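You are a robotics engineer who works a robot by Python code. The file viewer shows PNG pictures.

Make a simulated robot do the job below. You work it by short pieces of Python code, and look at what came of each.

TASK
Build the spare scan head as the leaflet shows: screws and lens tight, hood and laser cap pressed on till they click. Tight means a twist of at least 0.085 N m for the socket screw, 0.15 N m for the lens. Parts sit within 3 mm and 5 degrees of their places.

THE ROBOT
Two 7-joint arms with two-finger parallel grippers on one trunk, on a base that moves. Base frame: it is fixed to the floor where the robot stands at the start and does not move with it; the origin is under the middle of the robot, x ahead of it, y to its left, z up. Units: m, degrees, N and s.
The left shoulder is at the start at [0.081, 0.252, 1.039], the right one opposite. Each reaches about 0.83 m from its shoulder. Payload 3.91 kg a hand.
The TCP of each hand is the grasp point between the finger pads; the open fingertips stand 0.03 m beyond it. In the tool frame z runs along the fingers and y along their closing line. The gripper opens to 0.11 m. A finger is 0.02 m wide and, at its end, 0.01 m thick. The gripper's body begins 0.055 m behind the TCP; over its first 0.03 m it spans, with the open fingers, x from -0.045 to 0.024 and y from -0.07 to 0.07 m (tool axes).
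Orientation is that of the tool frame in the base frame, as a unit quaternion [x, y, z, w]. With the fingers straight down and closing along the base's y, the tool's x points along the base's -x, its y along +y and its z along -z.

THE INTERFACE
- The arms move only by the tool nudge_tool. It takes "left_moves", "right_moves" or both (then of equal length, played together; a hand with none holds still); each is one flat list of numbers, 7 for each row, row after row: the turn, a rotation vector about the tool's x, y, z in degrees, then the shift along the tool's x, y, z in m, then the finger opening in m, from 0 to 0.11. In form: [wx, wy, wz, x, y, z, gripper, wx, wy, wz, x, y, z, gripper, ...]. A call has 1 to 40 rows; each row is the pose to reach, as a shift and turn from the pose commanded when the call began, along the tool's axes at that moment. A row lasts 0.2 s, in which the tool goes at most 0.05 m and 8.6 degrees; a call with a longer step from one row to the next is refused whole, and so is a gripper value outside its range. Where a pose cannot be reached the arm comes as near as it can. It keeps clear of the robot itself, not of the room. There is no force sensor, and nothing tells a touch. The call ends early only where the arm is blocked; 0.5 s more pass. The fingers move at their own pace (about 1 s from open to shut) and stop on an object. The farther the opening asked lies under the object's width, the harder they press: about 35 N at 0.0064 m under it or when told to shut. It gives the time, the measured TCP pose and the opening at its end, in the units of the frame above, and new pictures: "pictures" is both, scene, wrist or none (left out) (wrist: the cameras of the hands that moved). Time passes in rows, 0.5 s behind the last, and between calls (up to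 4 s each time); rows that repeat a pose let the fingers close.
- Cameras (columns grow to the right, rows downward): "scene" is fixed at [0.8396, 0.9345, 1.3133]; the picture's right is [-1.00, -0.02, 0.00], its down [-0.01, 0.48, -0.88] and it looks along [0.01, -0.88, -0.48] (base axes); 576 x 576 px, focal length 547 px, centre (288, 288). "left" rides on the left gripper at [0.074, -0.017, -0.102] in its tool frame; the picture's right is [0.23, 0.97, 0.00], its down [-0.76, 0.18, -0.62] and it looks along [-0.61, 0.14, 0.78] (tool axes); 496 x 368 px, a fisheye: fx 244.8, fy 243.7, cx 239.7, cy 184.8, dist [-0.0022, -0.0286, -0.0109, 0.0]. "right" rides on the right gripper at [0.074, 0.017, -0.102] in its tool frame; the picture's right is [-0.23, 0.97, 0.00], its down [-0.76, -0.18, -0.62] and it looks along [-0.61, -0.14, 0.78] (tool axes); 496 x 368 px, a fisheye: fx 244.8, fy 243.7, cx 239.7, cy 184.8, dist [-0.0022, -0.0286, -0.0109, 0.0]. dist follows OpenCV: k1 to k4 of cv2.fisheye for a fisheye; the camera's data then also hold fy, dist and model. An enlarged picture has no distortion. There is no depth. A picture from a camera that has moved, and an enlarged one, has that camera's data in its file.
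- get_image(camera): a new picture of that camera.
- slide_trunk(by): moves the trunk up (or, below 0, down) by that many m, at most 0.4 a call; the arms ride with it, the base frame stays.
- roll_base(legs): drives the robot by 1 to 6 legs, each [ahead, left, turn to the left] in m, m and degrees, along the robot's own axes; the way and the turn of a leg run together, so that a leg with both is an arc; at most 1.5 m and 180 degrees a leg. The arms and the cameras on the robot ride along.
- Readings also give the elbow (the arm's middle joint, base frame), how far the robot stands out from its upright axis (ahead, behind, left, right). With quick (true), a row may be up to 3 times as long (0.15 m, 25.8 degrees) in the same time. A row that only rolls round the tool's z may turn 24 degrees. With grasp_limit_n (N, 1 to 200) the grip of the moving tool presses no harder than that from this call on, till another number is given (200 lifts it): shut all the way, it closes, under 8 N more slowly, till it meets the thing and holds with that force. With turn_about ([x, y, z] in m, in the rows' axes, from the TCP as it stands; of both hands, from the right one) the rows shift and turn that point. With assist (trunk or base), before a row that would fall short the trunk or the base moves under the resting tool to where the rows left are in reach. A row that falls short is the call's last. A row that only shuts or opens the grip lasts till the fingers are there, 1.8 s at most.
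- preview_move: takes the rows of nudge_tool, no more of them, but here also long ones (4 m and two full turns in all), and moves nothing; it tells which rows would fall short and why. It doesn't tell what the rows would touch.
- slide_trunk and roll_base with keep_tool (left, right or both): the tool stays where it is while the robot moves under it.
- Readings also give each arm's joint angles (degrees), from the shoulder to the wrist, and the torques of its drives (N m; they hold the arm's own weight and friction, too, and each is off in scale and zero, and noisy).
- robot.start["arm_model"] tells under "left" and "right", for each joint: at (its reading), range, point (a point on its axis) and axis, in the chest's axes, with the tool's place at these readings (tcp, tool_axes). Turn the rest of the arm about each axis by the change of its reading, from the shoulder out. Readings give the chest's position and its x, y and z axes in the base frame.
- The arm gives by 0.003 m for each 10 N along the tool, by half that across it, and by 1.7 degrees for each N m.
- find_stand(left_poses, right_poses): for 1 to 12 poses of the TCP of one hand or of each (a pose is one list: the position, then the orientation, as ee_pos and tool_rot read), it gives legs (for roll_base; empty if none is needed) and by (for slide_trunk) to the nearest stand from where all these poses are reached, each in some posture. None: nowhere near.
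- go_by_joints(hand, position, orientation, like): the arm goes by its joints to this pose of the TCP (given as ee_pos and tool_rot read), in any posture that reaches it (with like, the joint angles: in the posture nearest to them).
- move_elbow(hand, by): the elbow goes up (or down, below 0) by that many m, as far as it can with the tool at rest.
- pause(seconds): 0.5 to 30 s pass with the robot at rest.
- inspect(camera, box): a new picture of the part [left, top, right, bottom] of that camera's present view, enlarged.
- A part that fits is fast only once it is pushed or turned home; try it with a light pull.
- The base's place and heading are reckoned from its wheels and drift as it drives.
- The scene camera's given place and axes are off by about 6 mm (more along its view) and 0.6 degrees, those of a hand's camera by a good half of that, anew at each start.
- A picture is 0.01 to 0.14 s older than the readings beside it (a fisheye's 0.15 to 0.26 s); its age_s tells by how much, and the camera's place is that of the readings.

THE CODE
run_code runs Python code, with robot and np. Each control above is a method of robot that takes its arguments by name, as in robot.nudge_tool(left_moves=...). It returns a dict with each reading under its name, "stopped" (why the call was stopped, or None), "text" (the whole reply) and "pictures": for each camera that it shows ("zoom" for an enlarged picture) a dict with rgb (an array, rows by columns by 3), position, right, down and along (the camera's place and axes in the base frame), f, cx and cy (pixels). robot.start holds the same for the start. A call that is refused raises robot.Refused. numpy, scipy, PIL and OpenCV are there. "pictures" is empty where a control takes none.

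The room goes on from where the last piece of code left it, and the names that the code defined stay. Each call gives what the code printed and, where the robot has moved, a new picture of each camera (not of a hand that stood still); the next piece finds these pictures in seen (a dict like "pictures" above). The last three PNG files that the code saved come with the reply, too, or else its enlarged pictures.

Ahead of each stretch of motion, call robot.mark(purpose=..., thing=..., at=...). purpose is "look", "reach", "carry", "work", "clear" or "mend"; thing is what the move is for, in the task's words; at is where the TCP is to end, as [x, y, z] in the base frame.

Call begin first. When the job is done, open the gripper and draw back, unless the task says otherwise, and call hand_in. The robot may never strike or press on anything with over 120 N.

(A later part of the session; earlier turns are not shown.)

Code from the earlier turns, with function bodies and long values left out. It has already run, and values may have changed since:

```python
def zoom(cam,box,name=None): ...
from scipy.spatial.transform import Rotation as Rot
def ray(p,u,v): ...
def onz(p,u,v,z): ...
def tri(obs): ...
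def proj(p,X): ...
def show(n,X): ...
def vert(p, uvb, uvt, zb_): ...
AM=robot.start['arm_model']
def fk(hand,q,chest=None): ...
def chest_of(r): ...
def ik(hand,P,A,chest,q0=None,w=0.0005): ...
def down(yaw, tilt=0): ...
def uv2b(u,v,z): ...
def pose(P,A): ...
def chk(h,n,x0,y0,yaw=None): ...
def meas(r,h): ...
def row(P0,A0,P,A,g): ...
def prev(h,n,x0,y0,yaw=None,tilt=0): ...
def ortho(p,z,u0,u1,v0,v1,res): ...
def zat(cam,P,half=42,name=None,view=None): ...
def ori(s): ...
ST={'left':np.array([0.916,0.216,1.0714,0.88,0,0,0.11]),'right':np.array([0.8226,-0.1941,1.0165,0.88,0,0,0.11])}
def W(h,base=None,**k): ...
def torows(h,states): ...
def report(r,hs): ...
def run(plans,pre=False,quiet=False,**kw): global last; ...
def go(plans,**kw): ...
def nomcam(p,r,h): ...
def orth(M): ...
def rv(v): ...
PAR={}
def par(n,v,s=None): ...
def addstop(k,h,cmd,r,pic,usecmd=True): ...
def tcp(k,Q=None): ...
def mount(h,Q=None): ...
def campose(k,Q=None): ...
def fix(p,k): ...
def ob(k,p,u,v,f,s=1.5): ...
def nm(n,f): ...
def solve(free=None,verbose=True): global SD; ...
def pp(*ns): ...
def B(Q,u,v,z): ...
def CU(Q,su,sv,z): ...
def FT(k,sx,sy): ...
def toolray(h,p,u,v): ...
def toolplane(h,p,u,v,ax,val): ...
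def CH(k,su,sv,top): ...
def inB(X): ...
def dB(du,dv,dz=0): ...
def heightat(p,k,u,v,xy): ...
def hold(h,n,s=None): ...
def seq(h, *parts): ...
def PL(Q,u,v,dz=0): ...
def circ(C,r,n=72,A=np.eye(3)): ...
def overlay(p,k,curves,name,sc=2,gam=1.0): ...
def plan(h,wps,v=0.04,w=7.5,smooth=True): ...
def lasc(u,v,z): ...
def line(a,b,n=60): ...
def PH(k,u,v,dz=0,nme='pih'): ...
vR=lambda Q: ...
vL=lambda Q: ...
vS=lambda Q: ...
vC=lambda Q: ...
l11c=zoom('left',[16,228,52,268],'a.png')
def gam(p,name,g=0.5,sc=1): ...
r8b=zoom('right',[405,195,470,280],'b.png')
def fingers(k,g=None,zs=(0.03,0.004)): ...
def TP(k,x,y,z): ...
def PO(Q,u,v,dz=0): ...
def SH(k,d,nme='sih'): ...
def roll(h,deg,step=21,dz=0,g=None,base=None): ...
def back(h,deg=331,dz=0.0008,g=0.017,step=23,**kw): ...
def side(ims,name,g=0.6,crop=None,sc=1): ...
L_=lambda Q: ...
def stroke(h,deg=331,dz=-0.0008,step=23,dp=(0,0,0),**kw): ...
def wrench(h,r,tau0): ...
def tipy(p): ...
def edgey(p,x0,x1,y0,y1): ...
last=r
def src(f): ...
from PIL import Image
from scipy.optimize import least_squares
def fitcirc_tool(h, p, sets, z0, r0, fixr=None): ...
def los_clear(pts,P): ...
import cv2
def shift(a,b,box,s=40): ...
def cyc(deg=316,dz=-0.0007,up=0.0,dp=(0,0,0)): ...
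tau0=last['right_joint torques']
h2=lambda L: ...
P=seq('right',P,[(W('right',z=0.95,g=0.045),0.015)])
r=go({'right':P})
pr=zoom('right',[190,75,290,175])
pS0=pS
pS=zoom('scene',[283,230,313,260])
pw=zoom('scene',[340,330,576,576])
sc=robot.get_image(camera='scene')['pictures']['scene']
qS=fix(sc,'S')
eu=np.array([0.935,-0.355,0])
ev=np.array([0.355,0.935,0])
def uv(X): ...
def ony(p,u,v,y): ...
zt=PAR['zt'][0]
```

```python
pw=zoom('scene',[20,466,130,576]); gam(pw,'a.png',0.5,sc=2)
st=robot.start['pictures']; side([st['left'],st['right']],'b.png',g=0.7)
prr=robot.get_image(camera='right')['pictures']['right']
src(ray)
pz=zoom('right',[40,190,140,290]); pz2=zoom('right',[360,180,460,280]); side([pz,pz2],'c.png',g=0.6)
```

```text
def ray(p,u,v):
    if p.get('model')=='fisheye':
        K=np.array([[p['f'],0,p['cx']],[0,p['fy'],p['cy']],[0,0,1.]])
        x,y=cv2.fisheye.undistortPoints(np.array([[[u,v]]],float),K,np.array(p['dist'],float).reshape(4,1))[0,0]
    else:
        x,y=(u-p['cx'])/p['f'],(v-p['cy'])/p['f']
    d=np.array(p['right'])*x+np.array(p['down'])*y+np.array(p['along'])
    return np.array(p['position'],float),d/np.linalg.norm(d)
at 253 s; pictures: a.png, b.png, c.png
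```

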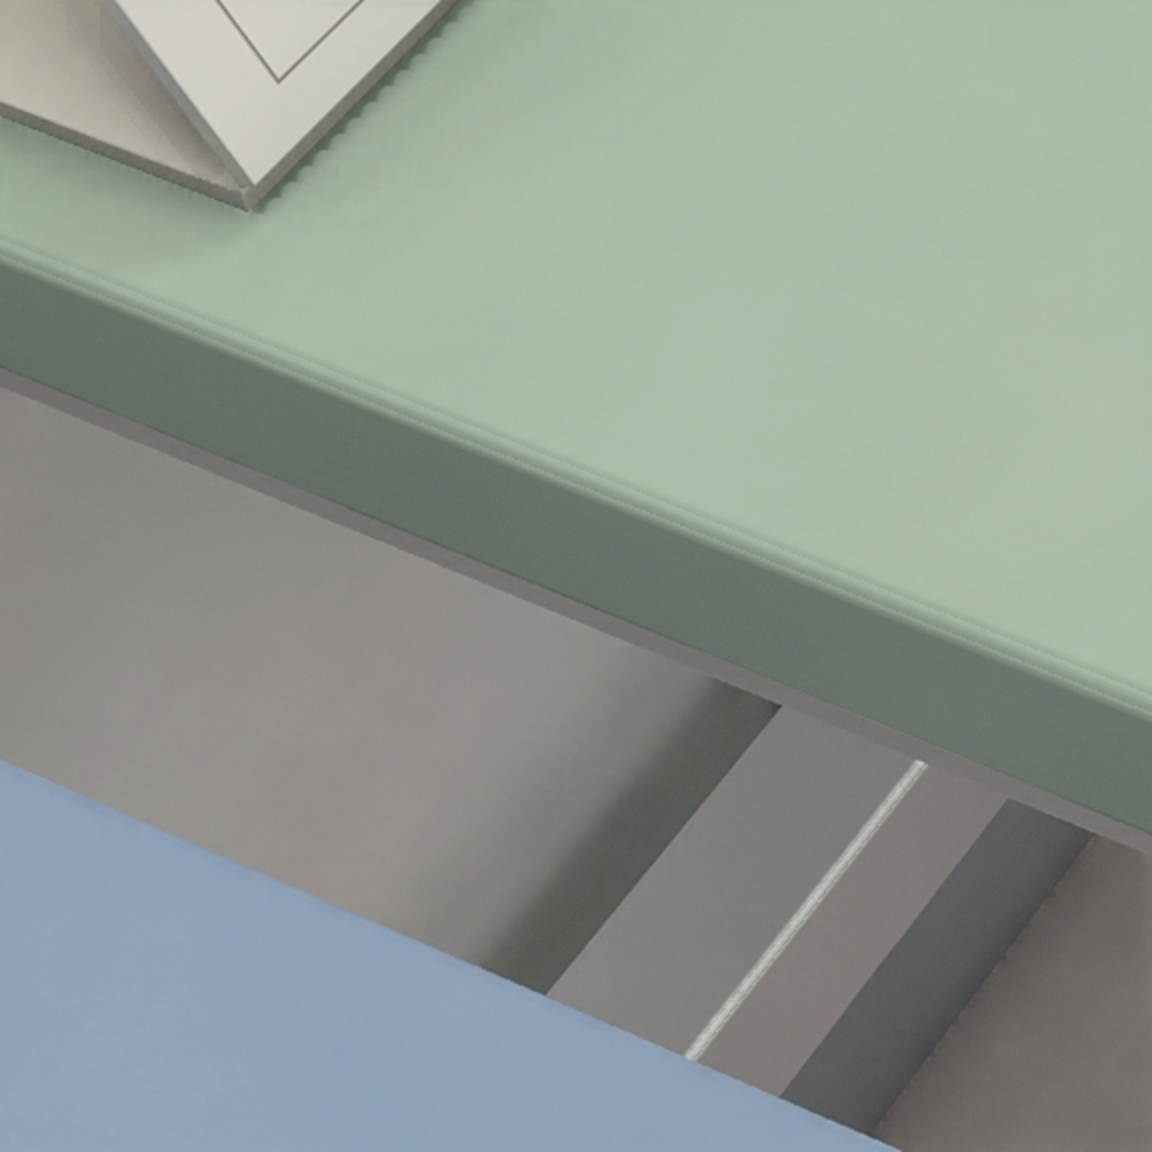

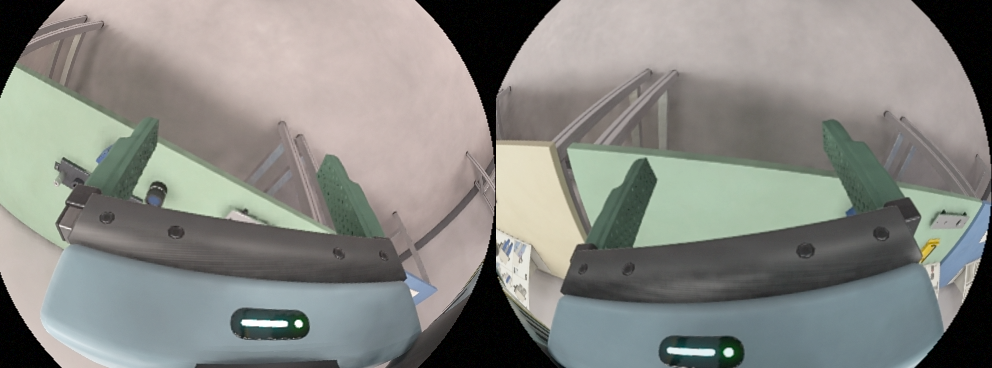

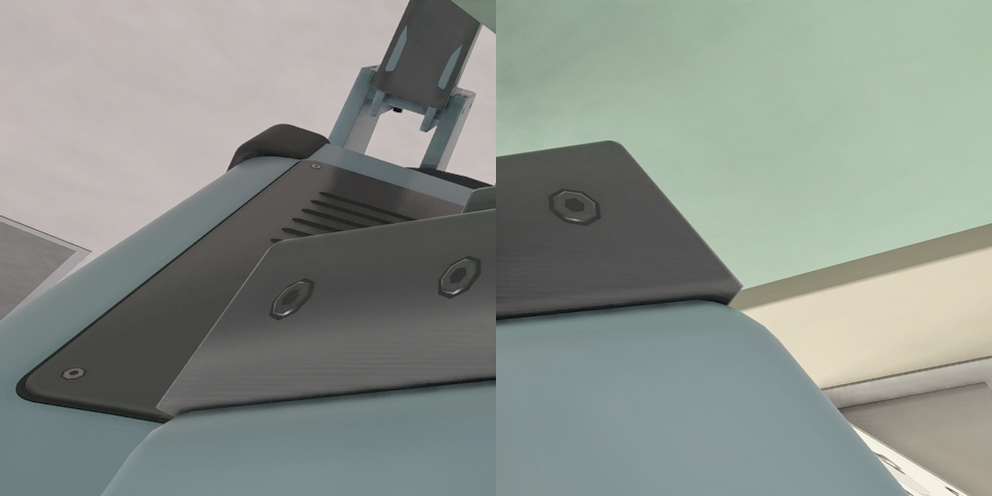

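```python
q=fix(pw,'S')
for px in [(1090,835),(875,1130)]: print('skirting foot',uv(onz(q,px[0]/2,px[1]/2,0.0)))
for px in [(710,680),(485,965)]: print('skirting top @0.08/0.1',uv(onz(q,px[0]/2,px[1]/2,0.08)),uv(onz(q,px[0]/2,px[1]/2,0.10)))
print('leaflet left corner',uv(onz(q,250/2,210/2,zt)),'right corner',uv(onz(qS,211.5,318.5,zt)))
def onv(p,u,v,val): o,d=ray(p,u,v); return o+d*(val-o@ev)/(d@ev)
print('top right',uv(onv(qS,125.5,168.5,0.43)),uv(onv(qS,125.5,168.5,0.425)))
print('rail',toolplane('right',pz,272,242,2,-0.058)*1000,toolplane('right',pz2,612-496,141,2,-0.058)*1000)
print('rail x=.02',toolplane('right',pz,272,242,0,0.02)*1000,toolplane('right',pz2,612-496,141,0,0.02)*1000,toolplane('right',pz,157,405,0,0.02)*1000,toolplane('right',pz2,742-496,290,0,0.02)*1000)
# strut edge from two views: its near edge lies in plane v=0.503
print([uv(onv(fix(r8b,'R8'),u,v,0.503)).tolist() for u,v in [(143,150),(300,240),(496,350)]])
print([uv(onv(fix(l11c,'L11'),u,v,0.503)).tolist() for u,v in [(453,120),(335,325),(242,496)]])
print('front edge',[uv(onz(qS,u,v,zt)).tolist() for u,v in [(292,565),(375,360),(430,245)]])
```

```text
skirting foot [1.201 0.437 0.   ]
skirting foot [ 1.2    0.524 -0.   ]
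skirting top @0.08/0.1 [1.269 0.481 0.08 ] [1.255 0.492 0.1  ]
skirting top @0.08/0.1 [1.266 0.563 0.08 ] [1.253 0.573 0.1  ]
leaflet left corner [0.893 0.838 0.78 ] right corner [0.892 0.42  0.78 ]
top right [1.031 0.43  1.048] [1.035 0.425 1.046]
rail [ 25.8042 -50.9771 -58.    ] [ 25.689   52.5142 -58.    ]
rail x=.02 [ 20.     -59.4481 -53.1296] [ 20.      56.3535 -53.2376] [ 20.     -59.2194 -72.8624] [ 20.      56.7177 -73.2612]
[[1.076, 0.503, 0.78], [1.059, 0.503, 0.838], [1.045, 0.503, 0.882]]
[[1.076, 0.503, 0.78], [1.056, 0.503, 0.851], [1.042, 0.503, 0.894]]
front edge [[0.575, 0.821, 0.78], [0.582, 0.431, 0.78], [0.572, -0.07, 0.78]]
at 253 s; pictures: none, as the robot has not moved
```

```python
def fromuv(u,v,z): return eu*u+ev*v+np.array([0,0,z])
def gstate(C,yaw,tilt,g,d=0.016):
    s=np.array([0,0,0,yaw,tilt,0,g],float); s[:3]=np.array(C)-d*ori(s)[:,2]; return s
def boxpts(lo,hi,n=5):
    G=np.array(np.meshgrid(*[np.linspace(a,b,n) for a,b in zip(lo,hi)])).reshape(3,-1).T; return G
def handpts(g):
    return np.vstack([boxpts((-.01,g/2,0.002),(.01,g/2+.01,.03)),boxpts((-.01,-g/2-.01,0.002),(.01,-g/2,.03)),
      boxpts((-.011,g/2,-.053),(.011,g/2+.015,.002)),boxpts((-.011,-g/2-.015,-.053),(.011,-g/2,.002)),
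      boxpts((-.021,-.059,-.074),(.021,.059,-.053)),boxpts((-.028,-.06,-.11),(.028,.06,-.074)),boxpts((-.045,-.025,-.105),(-.02,.025,-.055)),
      boxpts((.055,-.005,-.125),(.095,.04,-.085)),boxpts((-.045,-.045,-.15),(.045,.045,-.11)),boxpts((-.055,-.055,-.245),(.055,.055,-.15))])
WALL=1.21
def segd(P,a,b):
    ab=b-a; t=np.clip((P-a)@ab/(ab@ab),0,1); return np.linalg.norm(P-a-t[:,None]*ab,axis=1)
def clear(s,off=np.zeros(3),extra=None):
    H=handpts(s[6]); X=s[:3]+off+H@ori(s).T
    if extra is not None: X=np.vstack([X,extra])
    U=np.stack([X@eu,X@ev,X[:,2]],1); uz=U[:,[0,2]]
    dl=np.hypot(segd(uz,np.array([0.892,0.78]),np.array([1.035,1.047])),np.maximum(0,0.42-U[:,1]))
    ds=np.hypot(segd(uz,np.array([1.076,0.78]),np.array([1.01,1.0])),np.maximum(0,0.503-U[:,1]))
    df=np.hypot(segd(uz,np.array([0.892,0.784]),np.array([1.086,0.784])),np.maximum(0,0.42-U[:,1]))
    return dict(wall=round(WALL-U[:,0].max(),4),leaf=round(dl.min(),4),strut=round(ds.min(),4),foot=round(df.min(),4),table=round(U[:,2].min()-zt,4))
HC=fromuv(1.147,0.557,zt+0.021)
for t in (40,48,56):
    for al in (8,13,18):
        print(t,al,clear(gstate(HC,69-al-180,-t,0.066)))
DB=fromuv(0.055,0.18,0); print(DB)
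G=gstate(HC,-124,-48,0.066); ad=np.array([np.cos(np.radians(56)),np.sin(np.radians(56)),0])
PRE=gstate(HC-0.12*ad+np.array([0,0,0.05]),-124,-48,0.066); print(PRE,clear(PRE))
PRE0=W('right',PRE,dp=-DB); G0=W('right',G,dp=-DB)
Rr=plan('right',[(W('right',p=[0.93,-0.07,0.945],yaw=-131,tilt=-20,g=0.066),0.04),(PRE0,0.04),G0])
print(robot.preview_move(right_moves=torows('right',Rr))['text'])
ch=chest_of(last); q=np.array(last['right_joint angles'])
for s in (PRE0,G0):
    q,e,ea,pts=ik('right',s[:3],ori(s),ch,q0=q); print(np.round(q),e,[uv(pts[i]+DB).tolist() for i in (1,3,5)])
print(AM['right']['range'])
print(robot.find_stand(right_poses=[list(G[:3])+list(Rot.from_matrix(ori(G)).as_quat())])['text'])
```

```text
40 8 {'wall': np.float64(0.0083), 'leaf': np.float64(0.0414), 'strut': np.float64(0.0214), 'foot': np.float64(0.0189), 'table': np.float64(0.0038)}
40 13 {'wall': np.float64(0.0117), 'leaf': np.float64(0.0319), 'strut': np.float64(0.0173), 'foot': np.float64(0.0194), 'table': np.float64(0.0038)}
40 18 {'wall': np.float64(0.0155), 'leaf': np.float64(0.0234), 'strut': np.float64(0.0109), 'foot': np.float64(0.0201), 'table': np.float64(0.0038)}
48 8 {'wall': np.float64(0.0096), 'leaf': np.float64(0.0469), 'strut': np.float64(0.0183), 'foot': np.float64(0.0191), 'table': np.float64(0.0042)}
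48 13 {'wall': np.float64(0.0138), 'leaf': np.float64(0.0347), 'strut': np.float64(0.0137), 'foot': np.float64(0.0197), 'table': np.float64(0.0042)}
48 18 {'wall': np.float64(0.0165), 'leaf': np.float64(0.0241), 'strut': np.float64(0.0094), 'foot': np.float64(0.0205), 'table': np.float64(0.0042)}
56 8 {'wall': np.float64(0.0108), 'leaf': np.float64(0.0651), 'strut': np.float64(0.016), 'foot': np.float64(0.0192), 'table': np.float64(0.0049)}
56 13 {'wall': np.float64(0.0157), 'leaf': np.float64(0.0507), 'strut': np.float64(0.0102), 'foot': np.float64(0.0188), 'table': np.float64(0.0049)}
56 18 {'wall': np.float64(0.0165), 'leaf': np.float64(0.0353), 'strut': np.float64(0.0053), 'foot': np.float64(0.0186), 'table': np.float64(0.0049)}
[0.1153 0.1488 0.    ]
[   1.1964    0.0043    0.8616 -124.      -48.        0.        0.066 ] {'wall': np.float64(0.0412), 'leaf': np.float64(0.06), 'strut': np.float64(0.0443), 'foot': np.float64(0.0501), 'table': np.float64(0.0542)}
every row is in reach
[106.  44. -76.  91. -92.  45. -13.] 5.178873778904407e-07 [[0.629, 0.122, 1.051], [0.94, 0.019, 0.982], [1.085, 0.291, 0.989]]
[105.  22. -77.  65. -93.  42. -20.] 4.174315172937583e-07 [[0.629, 0.122, 1.051], [0.95, 0.146, 0.958], [1.112, 0.408, 0.939]]
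[[-66.0, 170.0], [-23.0, 147.0], [-147.0, 147.0], [2.0, 144.0], [-164.0, 164.0], [-115.0, 115.0], [-172.0, 172.0]]
legs: [[0.225, 0.225, 0.0]]
by: 0.1
at 253 s; pictures: scene
```

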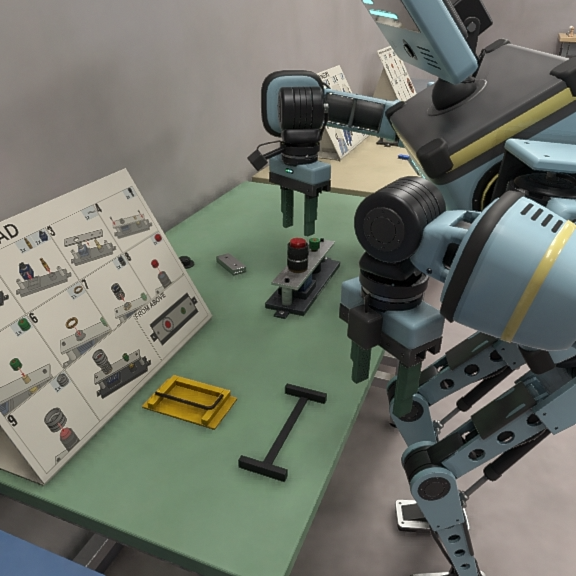

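```python
DB=fromuv(0.05,0.175,0)
PRE0=W('right',PRE,dp=-DB)
Rr=plan('right',[(W('right',p=[0.92,-0.065,0.945],yaw=-131,tilt=-18,g=0.066),0.035,6),(PRE0,0.035,6)])
Rr=np.vstack([Rr,Rr[-1:]])
L=plan('left',[(W('left',p=[0.625,0.50,0.93]),0.02)])
ok=run({'left':L,'right':Rr},pre=True)
print(min(clear(s)['leaf'] for s in Rr),min(clear(s)['table'] for s in Rr), min(clear(PRE0,off=DB*t)['leaf'] for t in np.linspace(0,1,11)))
if ok:
    robot.mark(purpose='reach',thing='hood',at=[float(x) for x in np.round(PRE[:3],3)])
    r=go({'left':L,'right':Rr},grasp_limit_n=200)
    print(r['right_elbow'],r['left_elbow'])
    prA=robot.get_image(camera='right')['pictures']['right']; addstop('RhA','right',ST['right'],last,prA)
    prA1=zoom('right',[150,0,350,150]); gam(prA1,'a.png',0.7)
    prA2=zoom('right',[290,20,470,260]); gam(prA2,'b.png',0.7)
```

```text
12 rows: every row is in reach
0.1243 0.0542 0.06
left cmd [ 0.625  0.5    0.93  35.     0.     0.     0.06 ] | err mm [ 1.4 -1.6  1.5] deg [-0.18 -0.18  0.06] | grip 0.0602
   q [121.5, 127.8, -74.8, 137.7, -78.7, 98.9, -135.0] tau [-3.94, -0.52, 4.56, -2.38, 0.11, 0.08, -0.12]
right cmd [   1.0876   -0.1416    0.8616 -124.      -48.        0.        0.066 ] | err mm [-1.8 -1.   0.8] deg [ 0.11 -0.2   0.  ] | grip 0.0664
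   q [104.3, 42.7, -74.2, 89.5, -92.4, 45.9, -14.9] tau [18.13, -0.18, 8.82, 2.19, -0.07, -0.58, -0.12]
   t 255.7 stopped None chest [0.4949, -0.0079, 1.0668]
[0.7703, -0.4562, 0.982] [0.3225, 0.5227, 1.0681]
at 256 s; pictures: scene, right, left, a.png, b.png
```

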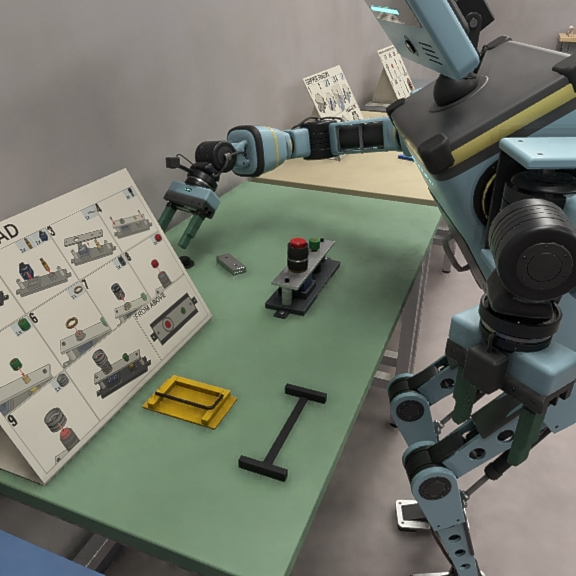

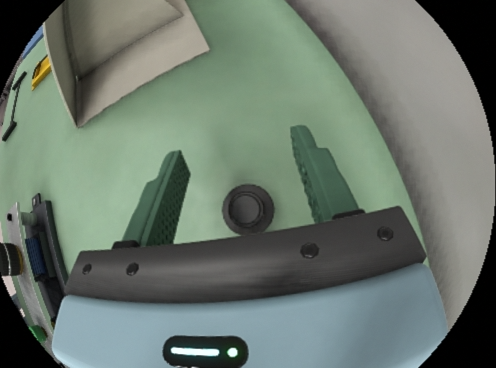

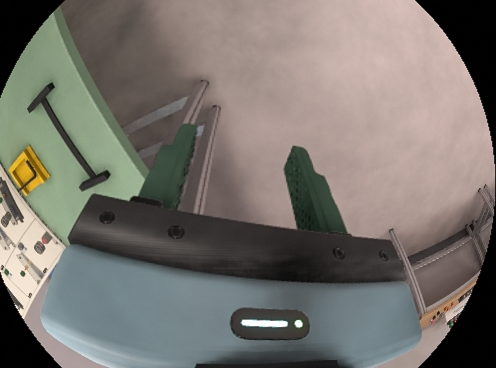

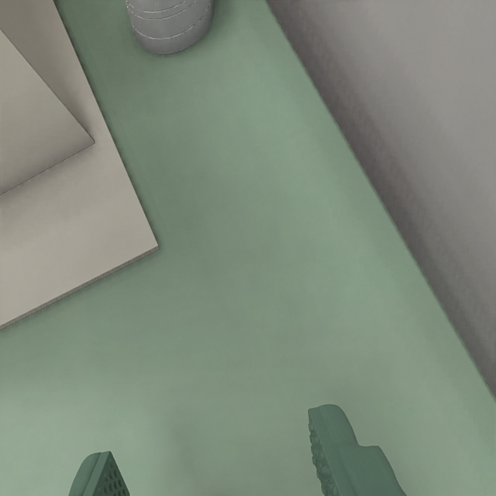

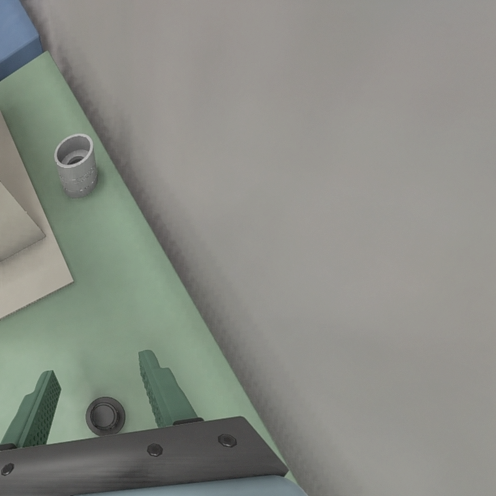

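```python
ph=zoom('right',[160,0,270,10]); gam(ph,'a.png',0.8,sc=2)
q=fix(prA1,'RhA')
print('foot corner',uv(onz(q,158,246,zt+0.003)),'strut corner',uv(onz(q,94,143,zt+0.003)),'back edge',uv(onz(q,270,8,zt)),uv(onz(q,490,392,zt)))
pb=zoom('right',[30,0,190,130]); gam(pb,'b.png',0.8,sc=2)
pc=zoom('scene',[410,160,576,326]); gam(pc,'c.png',0.7)
```

```text
foot corner [1.084 0.418 0.783] strut corner [1.074 0.501 0.783] back edge [1.198 0.531 0.78 ] [1.196 0.27  0.78 ]
at 256 s; pictures: a.png, b.png, c.png
```

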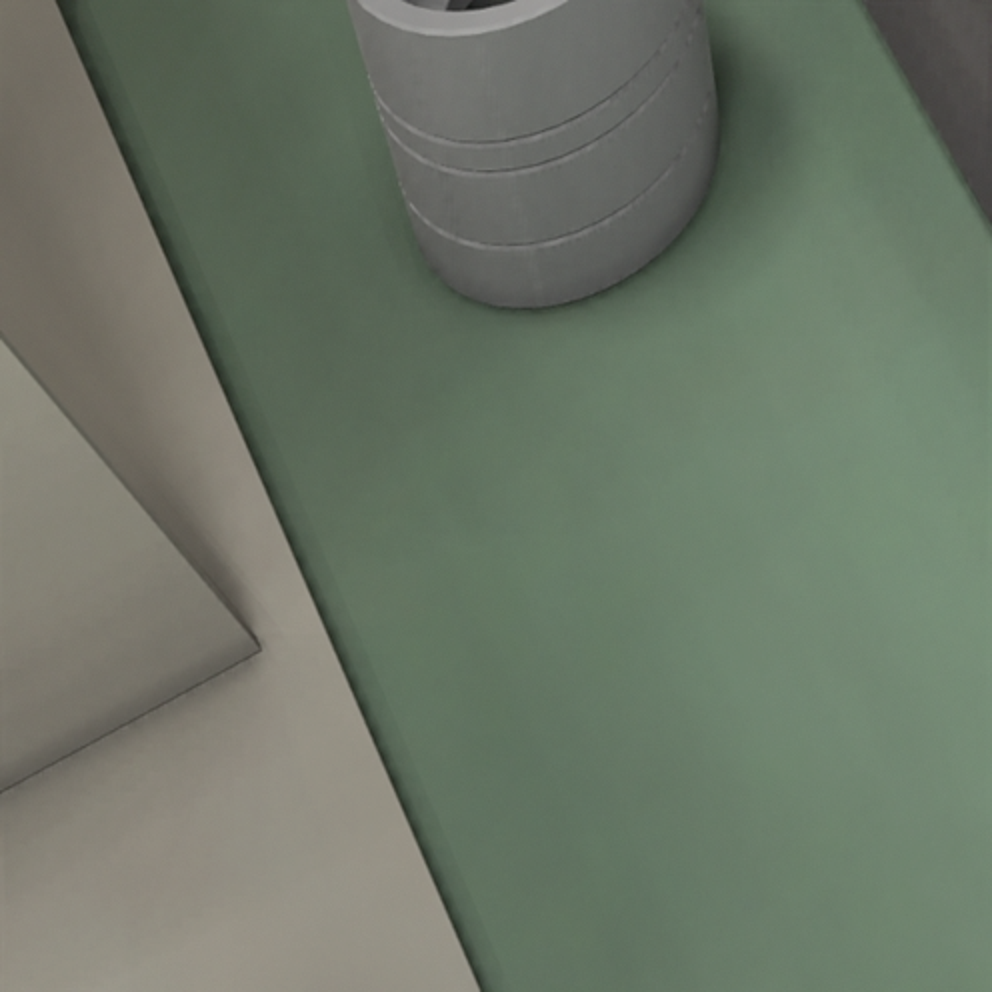

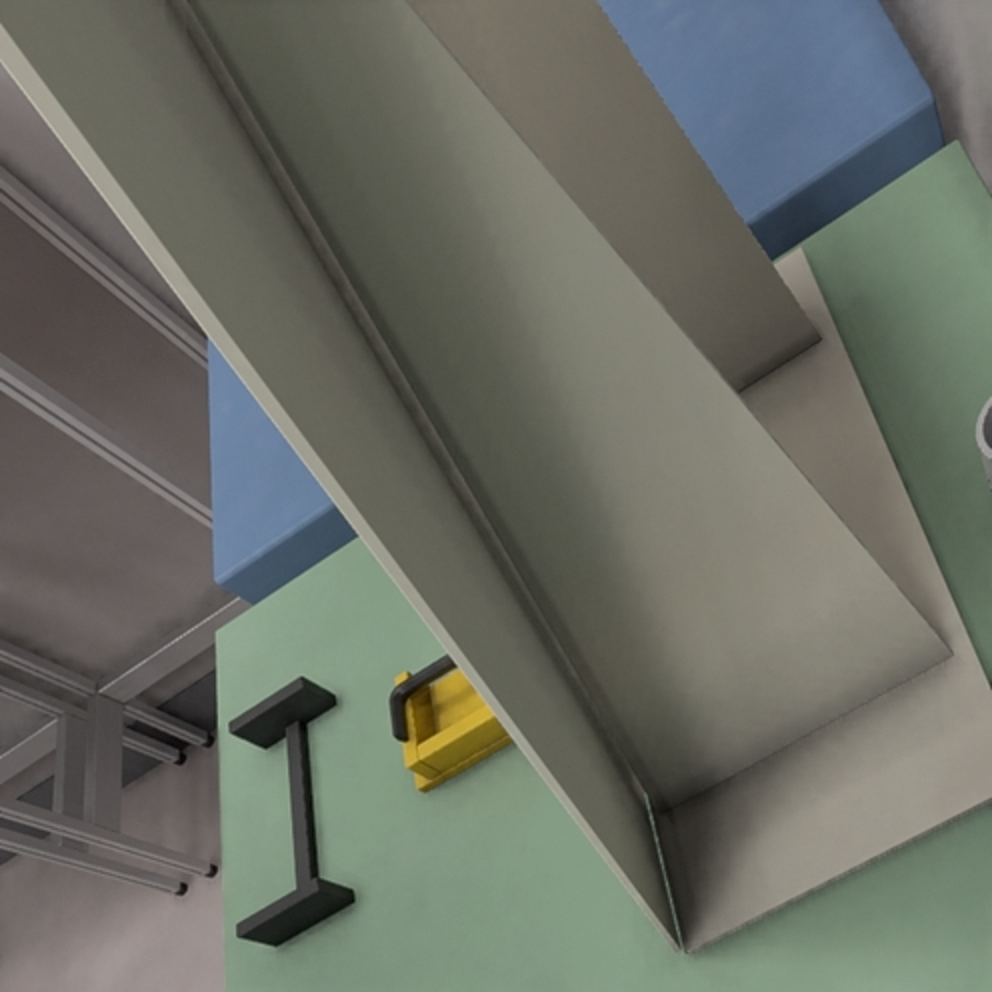

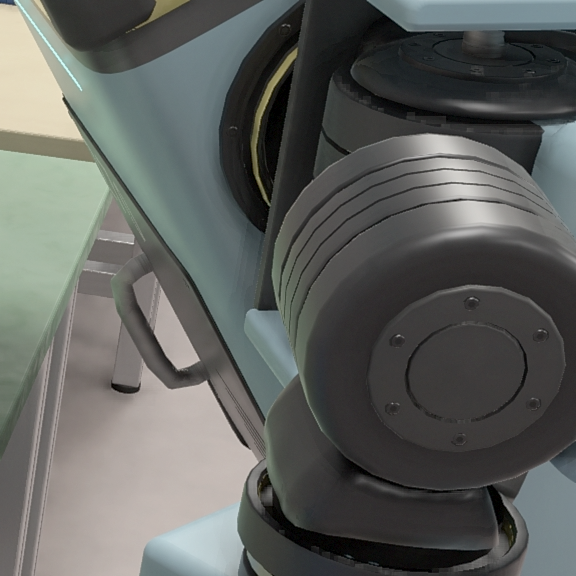

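```python
q=fix(ph,'RhA'); X=np.array([onz(q,u/2,v/2,zt) for u,v in [(530,308),(445,285),(640,268),(700,195),(590,296),(480,303)]])
s=least_squares(lambda x:np.hypot(X[:,0]-x[0],X[:,1]-x[1])-x[2],[1.27,0.114,0.025]); print(s.x,uv([*s.x[:2],0]),np.round(s.fun*1000,1))
print('height',heightat(ph,'RhA',450/2,38/2,s.x[:2]-s.x[2]*(s.x[:2]-campose('RhA')[0][:2])/np.linalg.norm(s.x[:2]-campose('RhA')[0][:2])))
HOODA=s.x.copy()
b0=np.array(last['robot x, y, heading']); before=dict(last); STb={h:ST[h].copy() for h in ST}
hd=np.radians(b0[2]); leg=[float(DB[0]*np.cos(hd)+DB[1]*np.sin(hd)),float(-DB[0]*np.sin(hd)+DB[1]*np.cos(hd)),0.0]; print(leg)
robot.mark(purpose='reach',thing='hood',at=[float(x) for x in np.round(PRE[:3],3)])
r=robot.roll_base(legs=[leg]); last=r; print(r['text'])
```

```text
[1.2704 0.116  0.0243] [1.147 0.559 0.   ] [-0.2  0.1  0.1 -0.1  0.1 -0. ]
height (np.float64(0.032748470322156664), np.float64(0.010663535672796978))
[0.11115287327430264, 0.14414686959093778, 0.0]
clock: 257.7
left_ee_pos: [0.727, 0.6418, 0.9327]
left_tool_rot: [-0.305, 0.952, -0.002, 0.0]
left_grip_width: 0.0602
left_joint angles: [121.5, 127.8, -74.7, 137.6, -78.6, 99.0, -135.1]
left_joint torques: [-3.53, 0.03, 4.56, -2.02, 0.05, 0.1, -0.1]
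left_elbow: [0.4246, 0.6599, 1.0677]
right_ee_pos: [1.1936, 0.0026, 0.8625]
right_tool_rot: [0.805, 0.433, 0.358, -0.191]
right_grip_width: 0.0664
right_joint angles: [104.3, 42.7, -74.3, 89.6, -92.6, 45.9, -14.6]
right_joint torques: [17.71, 0.47, 8.72, 3.19, 0.07, -0.63, -0.15]
right_elbow: [0.8819, -0.3138, 0.9774]
trunk travel left (down, up): [-0.318, 0.196]
robot x, y, heading: [0.5407, 0.1344, 1.1]
stands out: [0.702, 0.313, 0.6, 0.533]
chest position: [0.602, 0.134, 1.066]
chest axes: [[0.8421, 0.0207, -0.539], [-0.0242, 0.9997, 0.0006], [0.5388, 0.0126, 0.8423]]
at 258 s; pictures: scene, right, left
```

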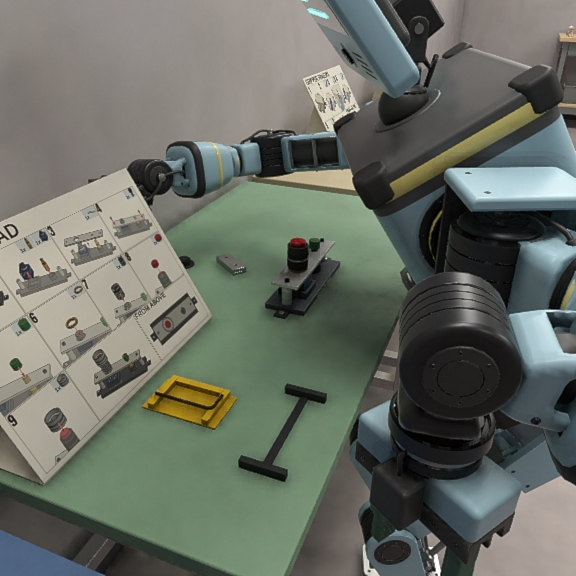

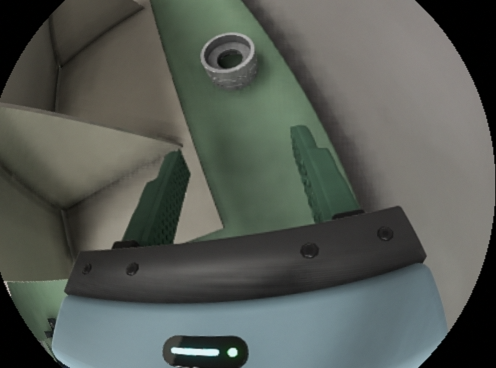

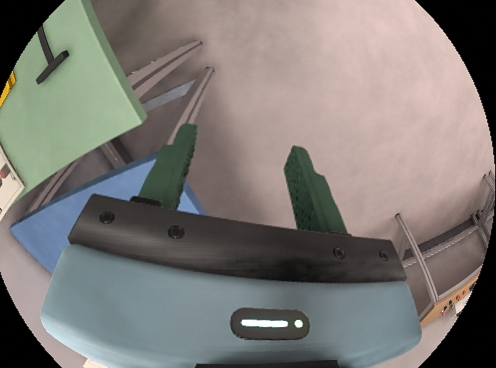

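```python
def rebase(STb,b0,b1):
    d=np.radians(b1[2]-b0[2]); R2=np.array([[np.cos(d),-np.sin(d)],[np.sin(d),np.cos(d)]])
    for h in ST:
        s=STb[h].copy(); s[:2]=np.array(b1[:2])+R2@(s[:2]-np.array(b0[:2])); s[3]+=b1[2]-b0[2]; ST[h]=s
b1=np.array(last['robot x, y, heading']); rebase(STb,b0,b1); report(last,['left','right'])
ph=zoom('right',[190,20,270,100]); gam(ph,'a.png',0.8,sc=2)
addstop('RhB','right',ST['right'],last,ph)
prB1=zoom('right',[140,50,380,250]); gam(prB1,'b.png',0.7,sc=2)
prB=robot.get_image(camera='right')['pictures']['right']
prB2=zoom('right',[300,0,470,200])
```

```text
left cmd [ 0.7298  0.6424  0.93   35.2     0.      0.      0.06  ] | err mm [-2.8 -0.6  2.7] deg [-0.22 -0.07  0.33] | grip 0.0602
   q [121.5, 127.8, -74.7, 137.6, -78.6, 99.0, -135.1] tau [-3.53, 0.03, 4.56, -2.02, 0.05, 0.1, -0.1]
right cmd [   1.1946    0.0024    0.8616 -123.8     -48.        0.        0.066 ] | err mm [-1.   0.2  0.9] deg [-0.18 -0.05  0.29] | grip 0.0664
   q [104.3, 42.7, -74.3, 89.6, -92.6, 45.9, -14.6] tau [17.71, 0.47, 8.72, 3.19, 0.07, -0.63, -0.15]
   t 257.7 stopped None chest [0.602, 0.134, 1.066]
at 258 s; pictures: a.png, b.png
```

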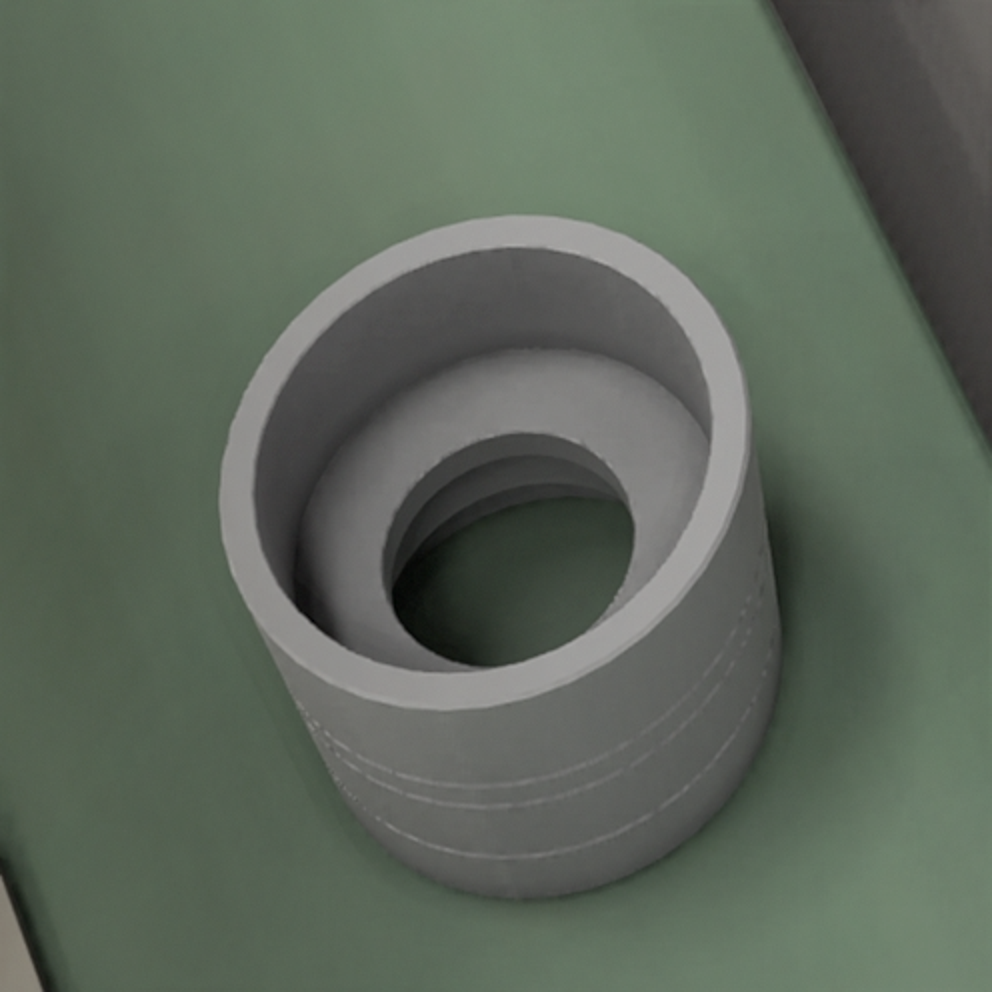

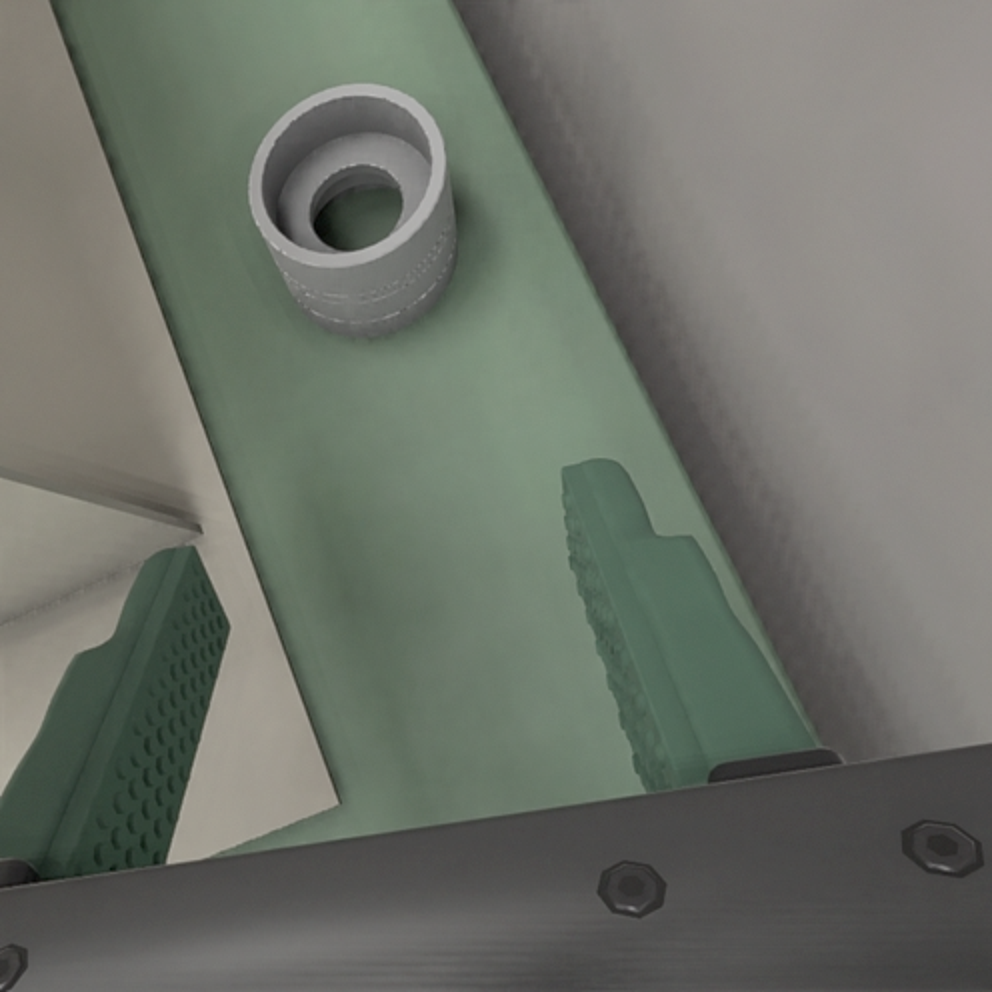

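```python
for h in ST: ST[h][3]+=0.3
addstop('RhB','right',ST['right'],last,ph)
q=fix(ph,'RhB')
topo=h2([(530,215),(220,500),(445,710),(750,420),(690,283),(330,281),(290,652),(660,618)]); topi=h2([(520,248),(253,490),(440,672),(712,420)])
bot=h2([(525,899),(782,640),(400,864),(680,836),(755,745)]); hole=h2([(525,432),(382,560),(635,535),(430,468),(600,458)]); flo=h2([(535,347),(297,560),(380,408),(660,392)])
def res(x):
    o=[]
    for pts,z,r in [(topo,x[2],x[3]),(topi,x[2],x[4]),(bot,0,x[3]),(hole,x[5],x[6]),(flo,x[5],x[4])]:
        for u,v in pts: X=onz(q,u,v,zt+z); o.append((np.hypot(X[0]-x[0],X[1]-x[1])-r)*1000)
    return o
s=least_squares(res,[1.27,0.116,0.03,0.024,0.021,0.02,0.012],x_scale=0.001); print(np.round(s.x,4),uv([*s.x[:2],0]),np.round(s.fun,2)); HD=s.x.copy()
q=fix(prB1,'RhB')
print('foot corner',uv(onz(q,341/2,803/2,zt+0.003)),'gusset corner',uv(onz(q,203/2,532/2,zt+0.003)),'back edge',uv(onz(q,455/2,5/2,zt)),uv(onz(q,815/2,742/2,zt)))
# wall stereo: plane sweep between views A and B
def samp(p,k,X):
    qq=fix(p,k); w=proj(qq,X); g=cv2.GaussianBlur(cv2.cvtColor(p['rgb'],cv2.COLOR_RGB2GRAY).astype(np.float32),(0,0),1.5)
    from scipy.ndimage import map_coordinates
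    ok=(w[:,0]>2)&(w[:,0]<g.shape[1]-3)&(w[:,1]>2)&(w[:,1]<g.shape[0]-3)
    return map_coordinates(g,[w[:,1],w[:,0]],order=1),ok
from scipy.ndimage import gaussian_filter
vv,zz=np.meshgrid(np.arange(0.25,0.62,0.003),np.arange(0.83,1.0,0.003)); out=[]
for U in np.arange(1.19,1.28,0.005):
    X=U*eu+vv.reshape(-1,1)*ev+zz.reshape(-1,1)*np.array([0,0,1.])
    a,oa=samp(prA2,'RhA',X); b,ob_=samp(prB2,'RhB',X); m=(oa&ob_).reshape(vv.shape)
    hp=lambda a:(a.reshape(vv.shape)-gaussian_filter(a.reshape(vv.shape)*m,8)/(gaussian_filter(m*1.0,8)+1e-6))[m]
    out.append((round(U,3),int(m.sum()),round(float(np.corrcoef(hp(a),hp(b))[0,1]),3)))
print(out)
```

```text
[1.2662 0.1108 0.0312 0.0251 0.0216 0.0192 0.0126] [1.145 0.553 0.   ] [-0.05 -0.19  0.19  0.12 -0.26  0.26 -0.26 -0.02 -0.02  0.05 -0.06  0.17  0.42  0.21  0.31 -0.39 -0.34 -0.02 -0.11  0.15 -0.04  0.02  0.31 -0.24
  0.08 -0.29]
foot corner [1.082 0.412 0.783] gusset corner [1.072 0.495 0.783] back edge [1.196 0.616 0.78 ] [1.194 0.384 0.78 ]
[(np.float64(1.19), 1750, 0.888), (np.float64(1.195), 1732, 0.849), (np.float64(1.2), 1715, 0.785), (np.float64(1.205), 1696, 0.519), (np.float64(1.21), 1678, 0.289), (np.float64(1.215), 1660, 0.085), (np.float64(1.22), 1641, -0.153), (np.float64(1.225), 1621, -0.351), (np.float64(1.23), 1597, -0.459), (np.float64(1.235), 1577, -0.471), (np.float64(1.24), 1549, -0.44), (np.float64(1.245), 1522, -0.403), (np.float64(1.25), 1495, -0.366), (np.float64(1.255), 1461, -0.337), (np.float64(1.26), 1427, -0.301), (np.float64(1.265), 1393, -0.258), (np.float64(1.27), 1355, -0.195), (np.float64(1.275), 1317, -0.125), (np.float64(1.28), 1275, -0.041)]
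at 258 s; pictures: none, as the robot has not moved
```

```python
prB2=zoom('right',[290,20,470,260])
off=fromuv(0.002,0.006,0)
vv,zz=np.meshgrid(np.arange(0.30,0.75,0.003),np.arange(0.84,1.08,0.003)); out=[]; ims=[]
for U in np.arange(1.195,1.27,0.005):
    X=U*eu+vv.reshape(-1,1)*ev+zz.reshape(-1,1)*np.array([0,0,1.])
    a,oa=samp(prA2,'RhA',X+off); b,ob_=samp(prB2,'RhB',X); m=(oa&ob_).reshape(vv.shape)
    def hp(a):
        a=a.reshape(vv.shape); a=gaussian_filter(a*m,1.5)/(gaussian_filter(m*1.0,1.5)+1e-6); return (a-gaussian_filter(a*m,7)/(gaussian_filter(m*1.0,7)+1e-6))*m
    from scipy.ndimage import binary_erosion
    me=binary_erosion(m,iterations=6)
    out.append((round(float(U),3),int(me.sum()),round(float(np.corrcoef(hp(a)[me],hp(b)[me])[0,1]),3)))
    if abs(U-1.215)<1e-4: Image.fromarray(np.clip(128+50*np.vstack([hp(a),hp(b)]),0,255).astype(np.uint8)).resize((900,960)).save('a.png')
print(out)
```

```text
[(1.195, 575, -0.05), (1.2, 551, 0.395), (1.205, 528, 0.522), (1.21, 505, 0.433), (1.215, 482, 0.174), (1.22, 459, -0.142), (1.225, 434, -0.43), (1.23, 407, -0.671), (1.235, 380, -0.78), (1.24, 350, -0.703), (1.245, 322, -0.523), (1.25, 290, -0.358), (1.255, 257, -0.212), (1.26, 224, 0.001), (1.265, 189, 0.222)]
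at 258 s; pictures: a.png
```

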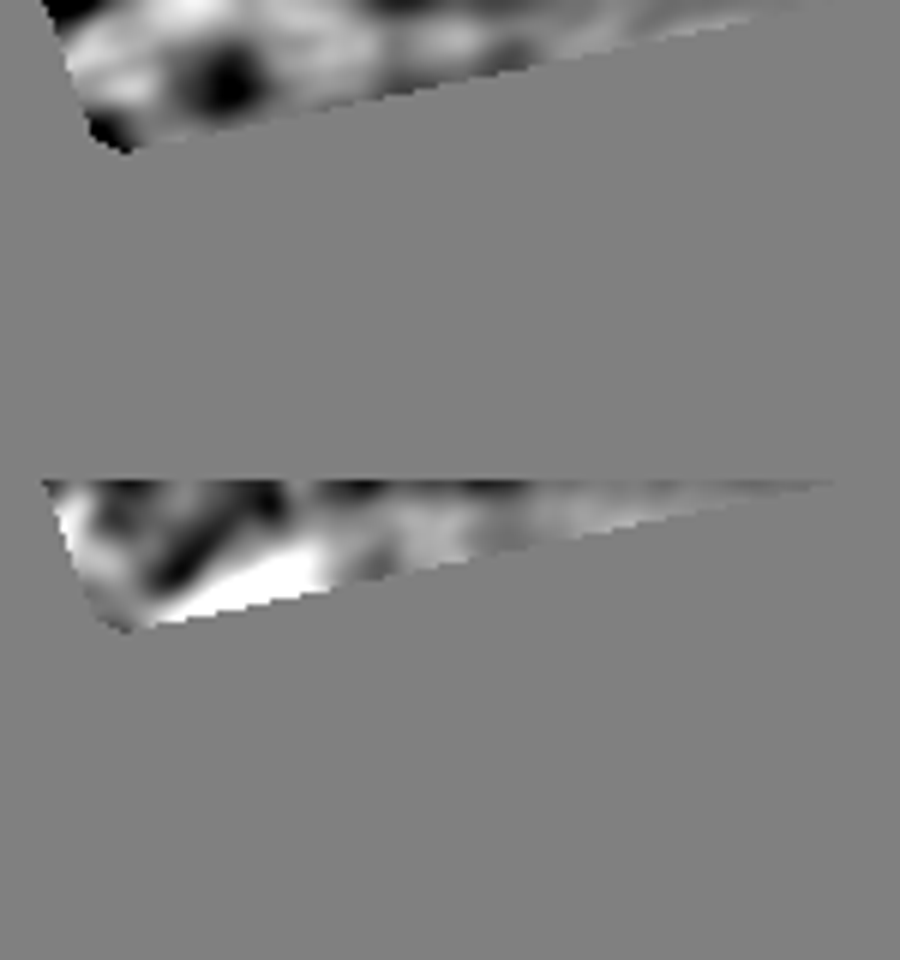

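```python
def handpts(g,n=7):
    return np.vstack([boxpts((-.01,g/2,0.002),(.01,g/2+.01,.03),n),boxpts((-.01,-g/2-.01,0.002),(.01,-g/2,.03),n),
      boxpts((-.011,g/2,-.053),(.011,g/2+.015,.002),n),boxpts((-.011,-g/2-.015,-.053),(.011,-g/2,.002),n),
      boxpts((-.021,-.059,-.074),(.021,.059,-.053),n),boxpts((-.028,-.06,-.11),(.028,.06,-.074),n),boxpts((-.045,-.025,-.105),(-.02,.025,-.055),n),
      boxpts((.055,-.005,-.125),(.095,.04,-.085),n),boxpts((-.04,-.04,-.15),(.04,.04,-.11),n),boxpts((-.05,-.05,-.245),(.05,.05,-.15),n)])
def clear(s,extra=None):
    X=s[:3]+handpts(s[6])@ori(s).T
    if extra is not None: X=np.vstack([X,extra])
    U=np.stack([X@eu,X@ev,X[:,2]],1); uz=U[:,[0,2]]
    dl=np.hypot(segd(uz,np.array([0.89,0.78]),np.array([1.033,1.047])),np.maximum(0,0.412-U[:,1]))
    du=np.maximum(0,(U[:,0]-(1.072-0.29*(U[:,2]-0.783)))*0.96); ds=np.hypot(du,np.maximum(0,np.abs(U[:,1]-0.497)-0.003))
    df=np.hypot(segd(uz,np.array([0.89,0.784]),np.array([1.083,0.784])),np.maximum(0,0.412-U[:,1]))
    return dict(wall=round(float(1.2-U[:,0].max())*1000,1),leaf=round(float(dl.min())*1000,1),gus=round(float(ds.min())*1000,1),foot=round(float(df.min())*1000,1),table=round(float(U[:,2].min()-zt)*1000,1))
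HC=np.array([HD[0],HD[1],zt+0.0215])
for t in (44,48,52):
    for al in (13,16,19):
        for d in (0.016,0.019):
            print(t,al,d,clear(gstate(HC-0.001*eu,69.2-al-180,-t,0.061,d)))
print(clear(ST['right']))
qq=fix(prB,'RhB'); print([uv(onv(qq,u,v,0.497)).tolist() for u,v in [(183,146),(100,122),(0,104)]])
```

```text
44 13 0.016 {'wall': 6.3, 'leaf': 36.6, 'gus': 14.7, 'foot': 21.3, 'table': 4.5}
44 13 0.019 {'wall': 6.8, 'leaf': 35.2, 'gus': 15.1, 'foot': 21.3, 'table': 6.6}
44 16 0.016 {'wall': 8.8, 'leaf': 30.7, 'gus': 9.9, 'foot': 21.7, 'table': 4.5}
44 16 0.019 {'wall': 9.4, 'leaf': 29.2, 'gus': 10.9, 'foot': 21.7, 'table': 6.6}
44 19 0.016 {'wall': 11.3, 'leaf': 25.0, 'gus': 6.1, 'foot': 22.1, 'table': 4.5}
44 19 0.019 {'wall': 12.0, 'leaf': 23.4, 'gus': 6.2, 'foot': 22.1, 'table': 6.6}
48 13 0.016 {'wall': 7.3, 'leaf': 38.8, 'gus': 13.1, 'foot': 21.5, 'table': 4.7}
48 13 0.019 {'wall': 7.8, 'leaf': 37.8, 'gus': 13.1, 'foot': 21.4, 'table': 6.7}
48 16 0.016 {'wall': 10.0, 'leaf': 32.0, 'gus': 9.5, 'foot': 21.8, 'table': 4.7}
48 16 0.019 {'wall': 10.6, 'leaf': 30.6, 'gus': 10.4, 'foot': 21.8, 'table': 6.7}
48 19 0.016 {'wall': 12.6, 'leaf': 25.7, 'gus': 4.2, 'foot': 22.0, 'table': 4.7}
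48 19 0.019 {'wall': 13.3, 'leaf': 24.1, 'gus': 5.6, 'foot': 22.3, 'table': 6.7}
52 13 0.016 {'wall': 8.3, 'leaf': 45.1, 'gus': 11.3, 'foot': 21.2, 'table': 5.0}
52 13 0.019 {'wall': 8.8, 'leaf': 44.8, 'gus': 11.3, 'foot': 21.6, 'table': 6.8}
52 16 0.016 {'wall': 11.2, 'leaf': 36.5, 'gus': 8.2, 'foot': 21.0, 'table': 5.0}
52 16 0.019 {'wall': 11.8, 'leaf': 36.1, 'gus': 8.3, 'foot': 22.0, 'table': 6.8}
52 19 0.016 {'wall': 12.5, 'leaf': 28.2, 'gus': 4.8, 'foot': 20.9, 'table': 5.0}
52 19 0.019 {'wall': 13.3, 'leaf': 27.5, 'gus': 4.9, 'foot': 22.1, 'table': 6.8}
{'wall': 31.9, 'leaf': 62.5, 'gus': 40.0, 'foot': 50.1, 'table': 54.2}
[[1.071, 0.497, 0.779], [1.047, 0.497, 0.871], [1.023, 0.497, 0.946]]
at 258 s; pictures: none, as the robot has not moved
```

```python
HC=np.array([HD[0],HD[1],zt+0.0215])
G=gstate(HC-0.0005*eu,69.2-15.5-180,-48,0.062,0.017)
W1=W('right',G,dp=-0.018*ev-0.002*eu+np.array([0,0,0.028]))
Rr=plan('right',[(W1,0.022),(G,0.009)]); Rr=np.vstack([Rr,Rr[-1:]])
for s in Rr: print(np.round(s[:4],4),clear(s))
ok=run({'right':Rr},pre=True)
if ok:
    robot.mark(purpose='reach',thing='hood',at=[float(x) for x in np.round(G[:3],4)])
    tau0=last['right_joint torques']
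    r=go({'right':Rr})
    ph=zoom('right',[175,85,305,215]); gam(ph,'a.png',0.8,sc=2)
    addstop('RhC','right',ST['right'],last,ph)
```

```text
[   1.2057    0.0188    0.8574 -124.06  ] {'wall': 27.7, 'leaf': 53.0, 'gus': 33.2, 'foot': 45.9, 'table': 50.0}
[   1.2168    0.0353    0.8532 -124.62  ] {'wall': 23.6, 'leaf': 46.7, 'gus': 28.6, 'foot': 42.2, 'table': 45.9}
[   1.2278    0.0518    0.8491 -125.18  ] {'wall': 19.5, 'leaf': 40.0, 'gus': 27.2, 'foot': 39.1, 'table': 41.7}
[   1.2389    0.0682    0.8449 -125.74  ] {'wall': 15.4, 'leaf': 33.0, 'gus': 25.9, 'foot': 36.9, 'table': 37.5}
[   1.2477    0.0816    0.84   -126.16  ] {'wall': 12.1, 'leaf': 28.0, 'gus': 19.4, 'foot': 34.4, 'table': 32.7}
[   1.2521    0.0887    0.8337 -126.3   ] {'wall': 10.7, 'leaf': 26.2, 'gus': 16.0, 'foot': 30.5, 'table': 26.4}
[   1.2541    0.0928    0.8267 -126.3   ] {'wall': 10.2, 'leaf': 27.4, 'gus': 14.4, 'foot': 26.2, 'table': 19.4}
[   1.2562    0.0968    0.8197 -126.3   ] {'wall': 9.7, 'leaf': 29.8, 'gus': 12.9, 'foot': 23.3, 'table': 12.4}
[   1.2577    0.0998    0.8145 -126.3   ] {'wall': 9.4, 'leaf': 32.2, 'gus': 11.7, 'foot': 22.1, 'table': 7.1}
[   1.2583    0.1008    0.8127 -126.3   ] {'wall': 9.2, 'leaf': 33.1, 'gus': 11.2, 'foot': 21.8, 'table': 5.4}
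[   1.2583    0.1008    0.8127 -126.3   ] {'wall': 9.2, 'leaf': 33.1, 'gus': 11.2, 'foot': 21.8, 'table': 5.4}
11 rows: every row is in reach
right cmd [   1.2583    0.1008    0.8127 -126.3     -48.        0.        0.062 ] | err mm [-0.7  1.  -0.1] deg [ 0.04 -0.16  0.17] | grip 0.062
   q [103.5, 21.4, -76.3, 65.8, -98.0, 41.2, -14.9] tau [21.43, -1.04, 7.62, 2.98, 0.05, -0.58, -0.18]
   t 260.5 stopped None chest [0.6018, 0.1346, 1.0663]
at 261 s; pictures: scene, right, a.png
```

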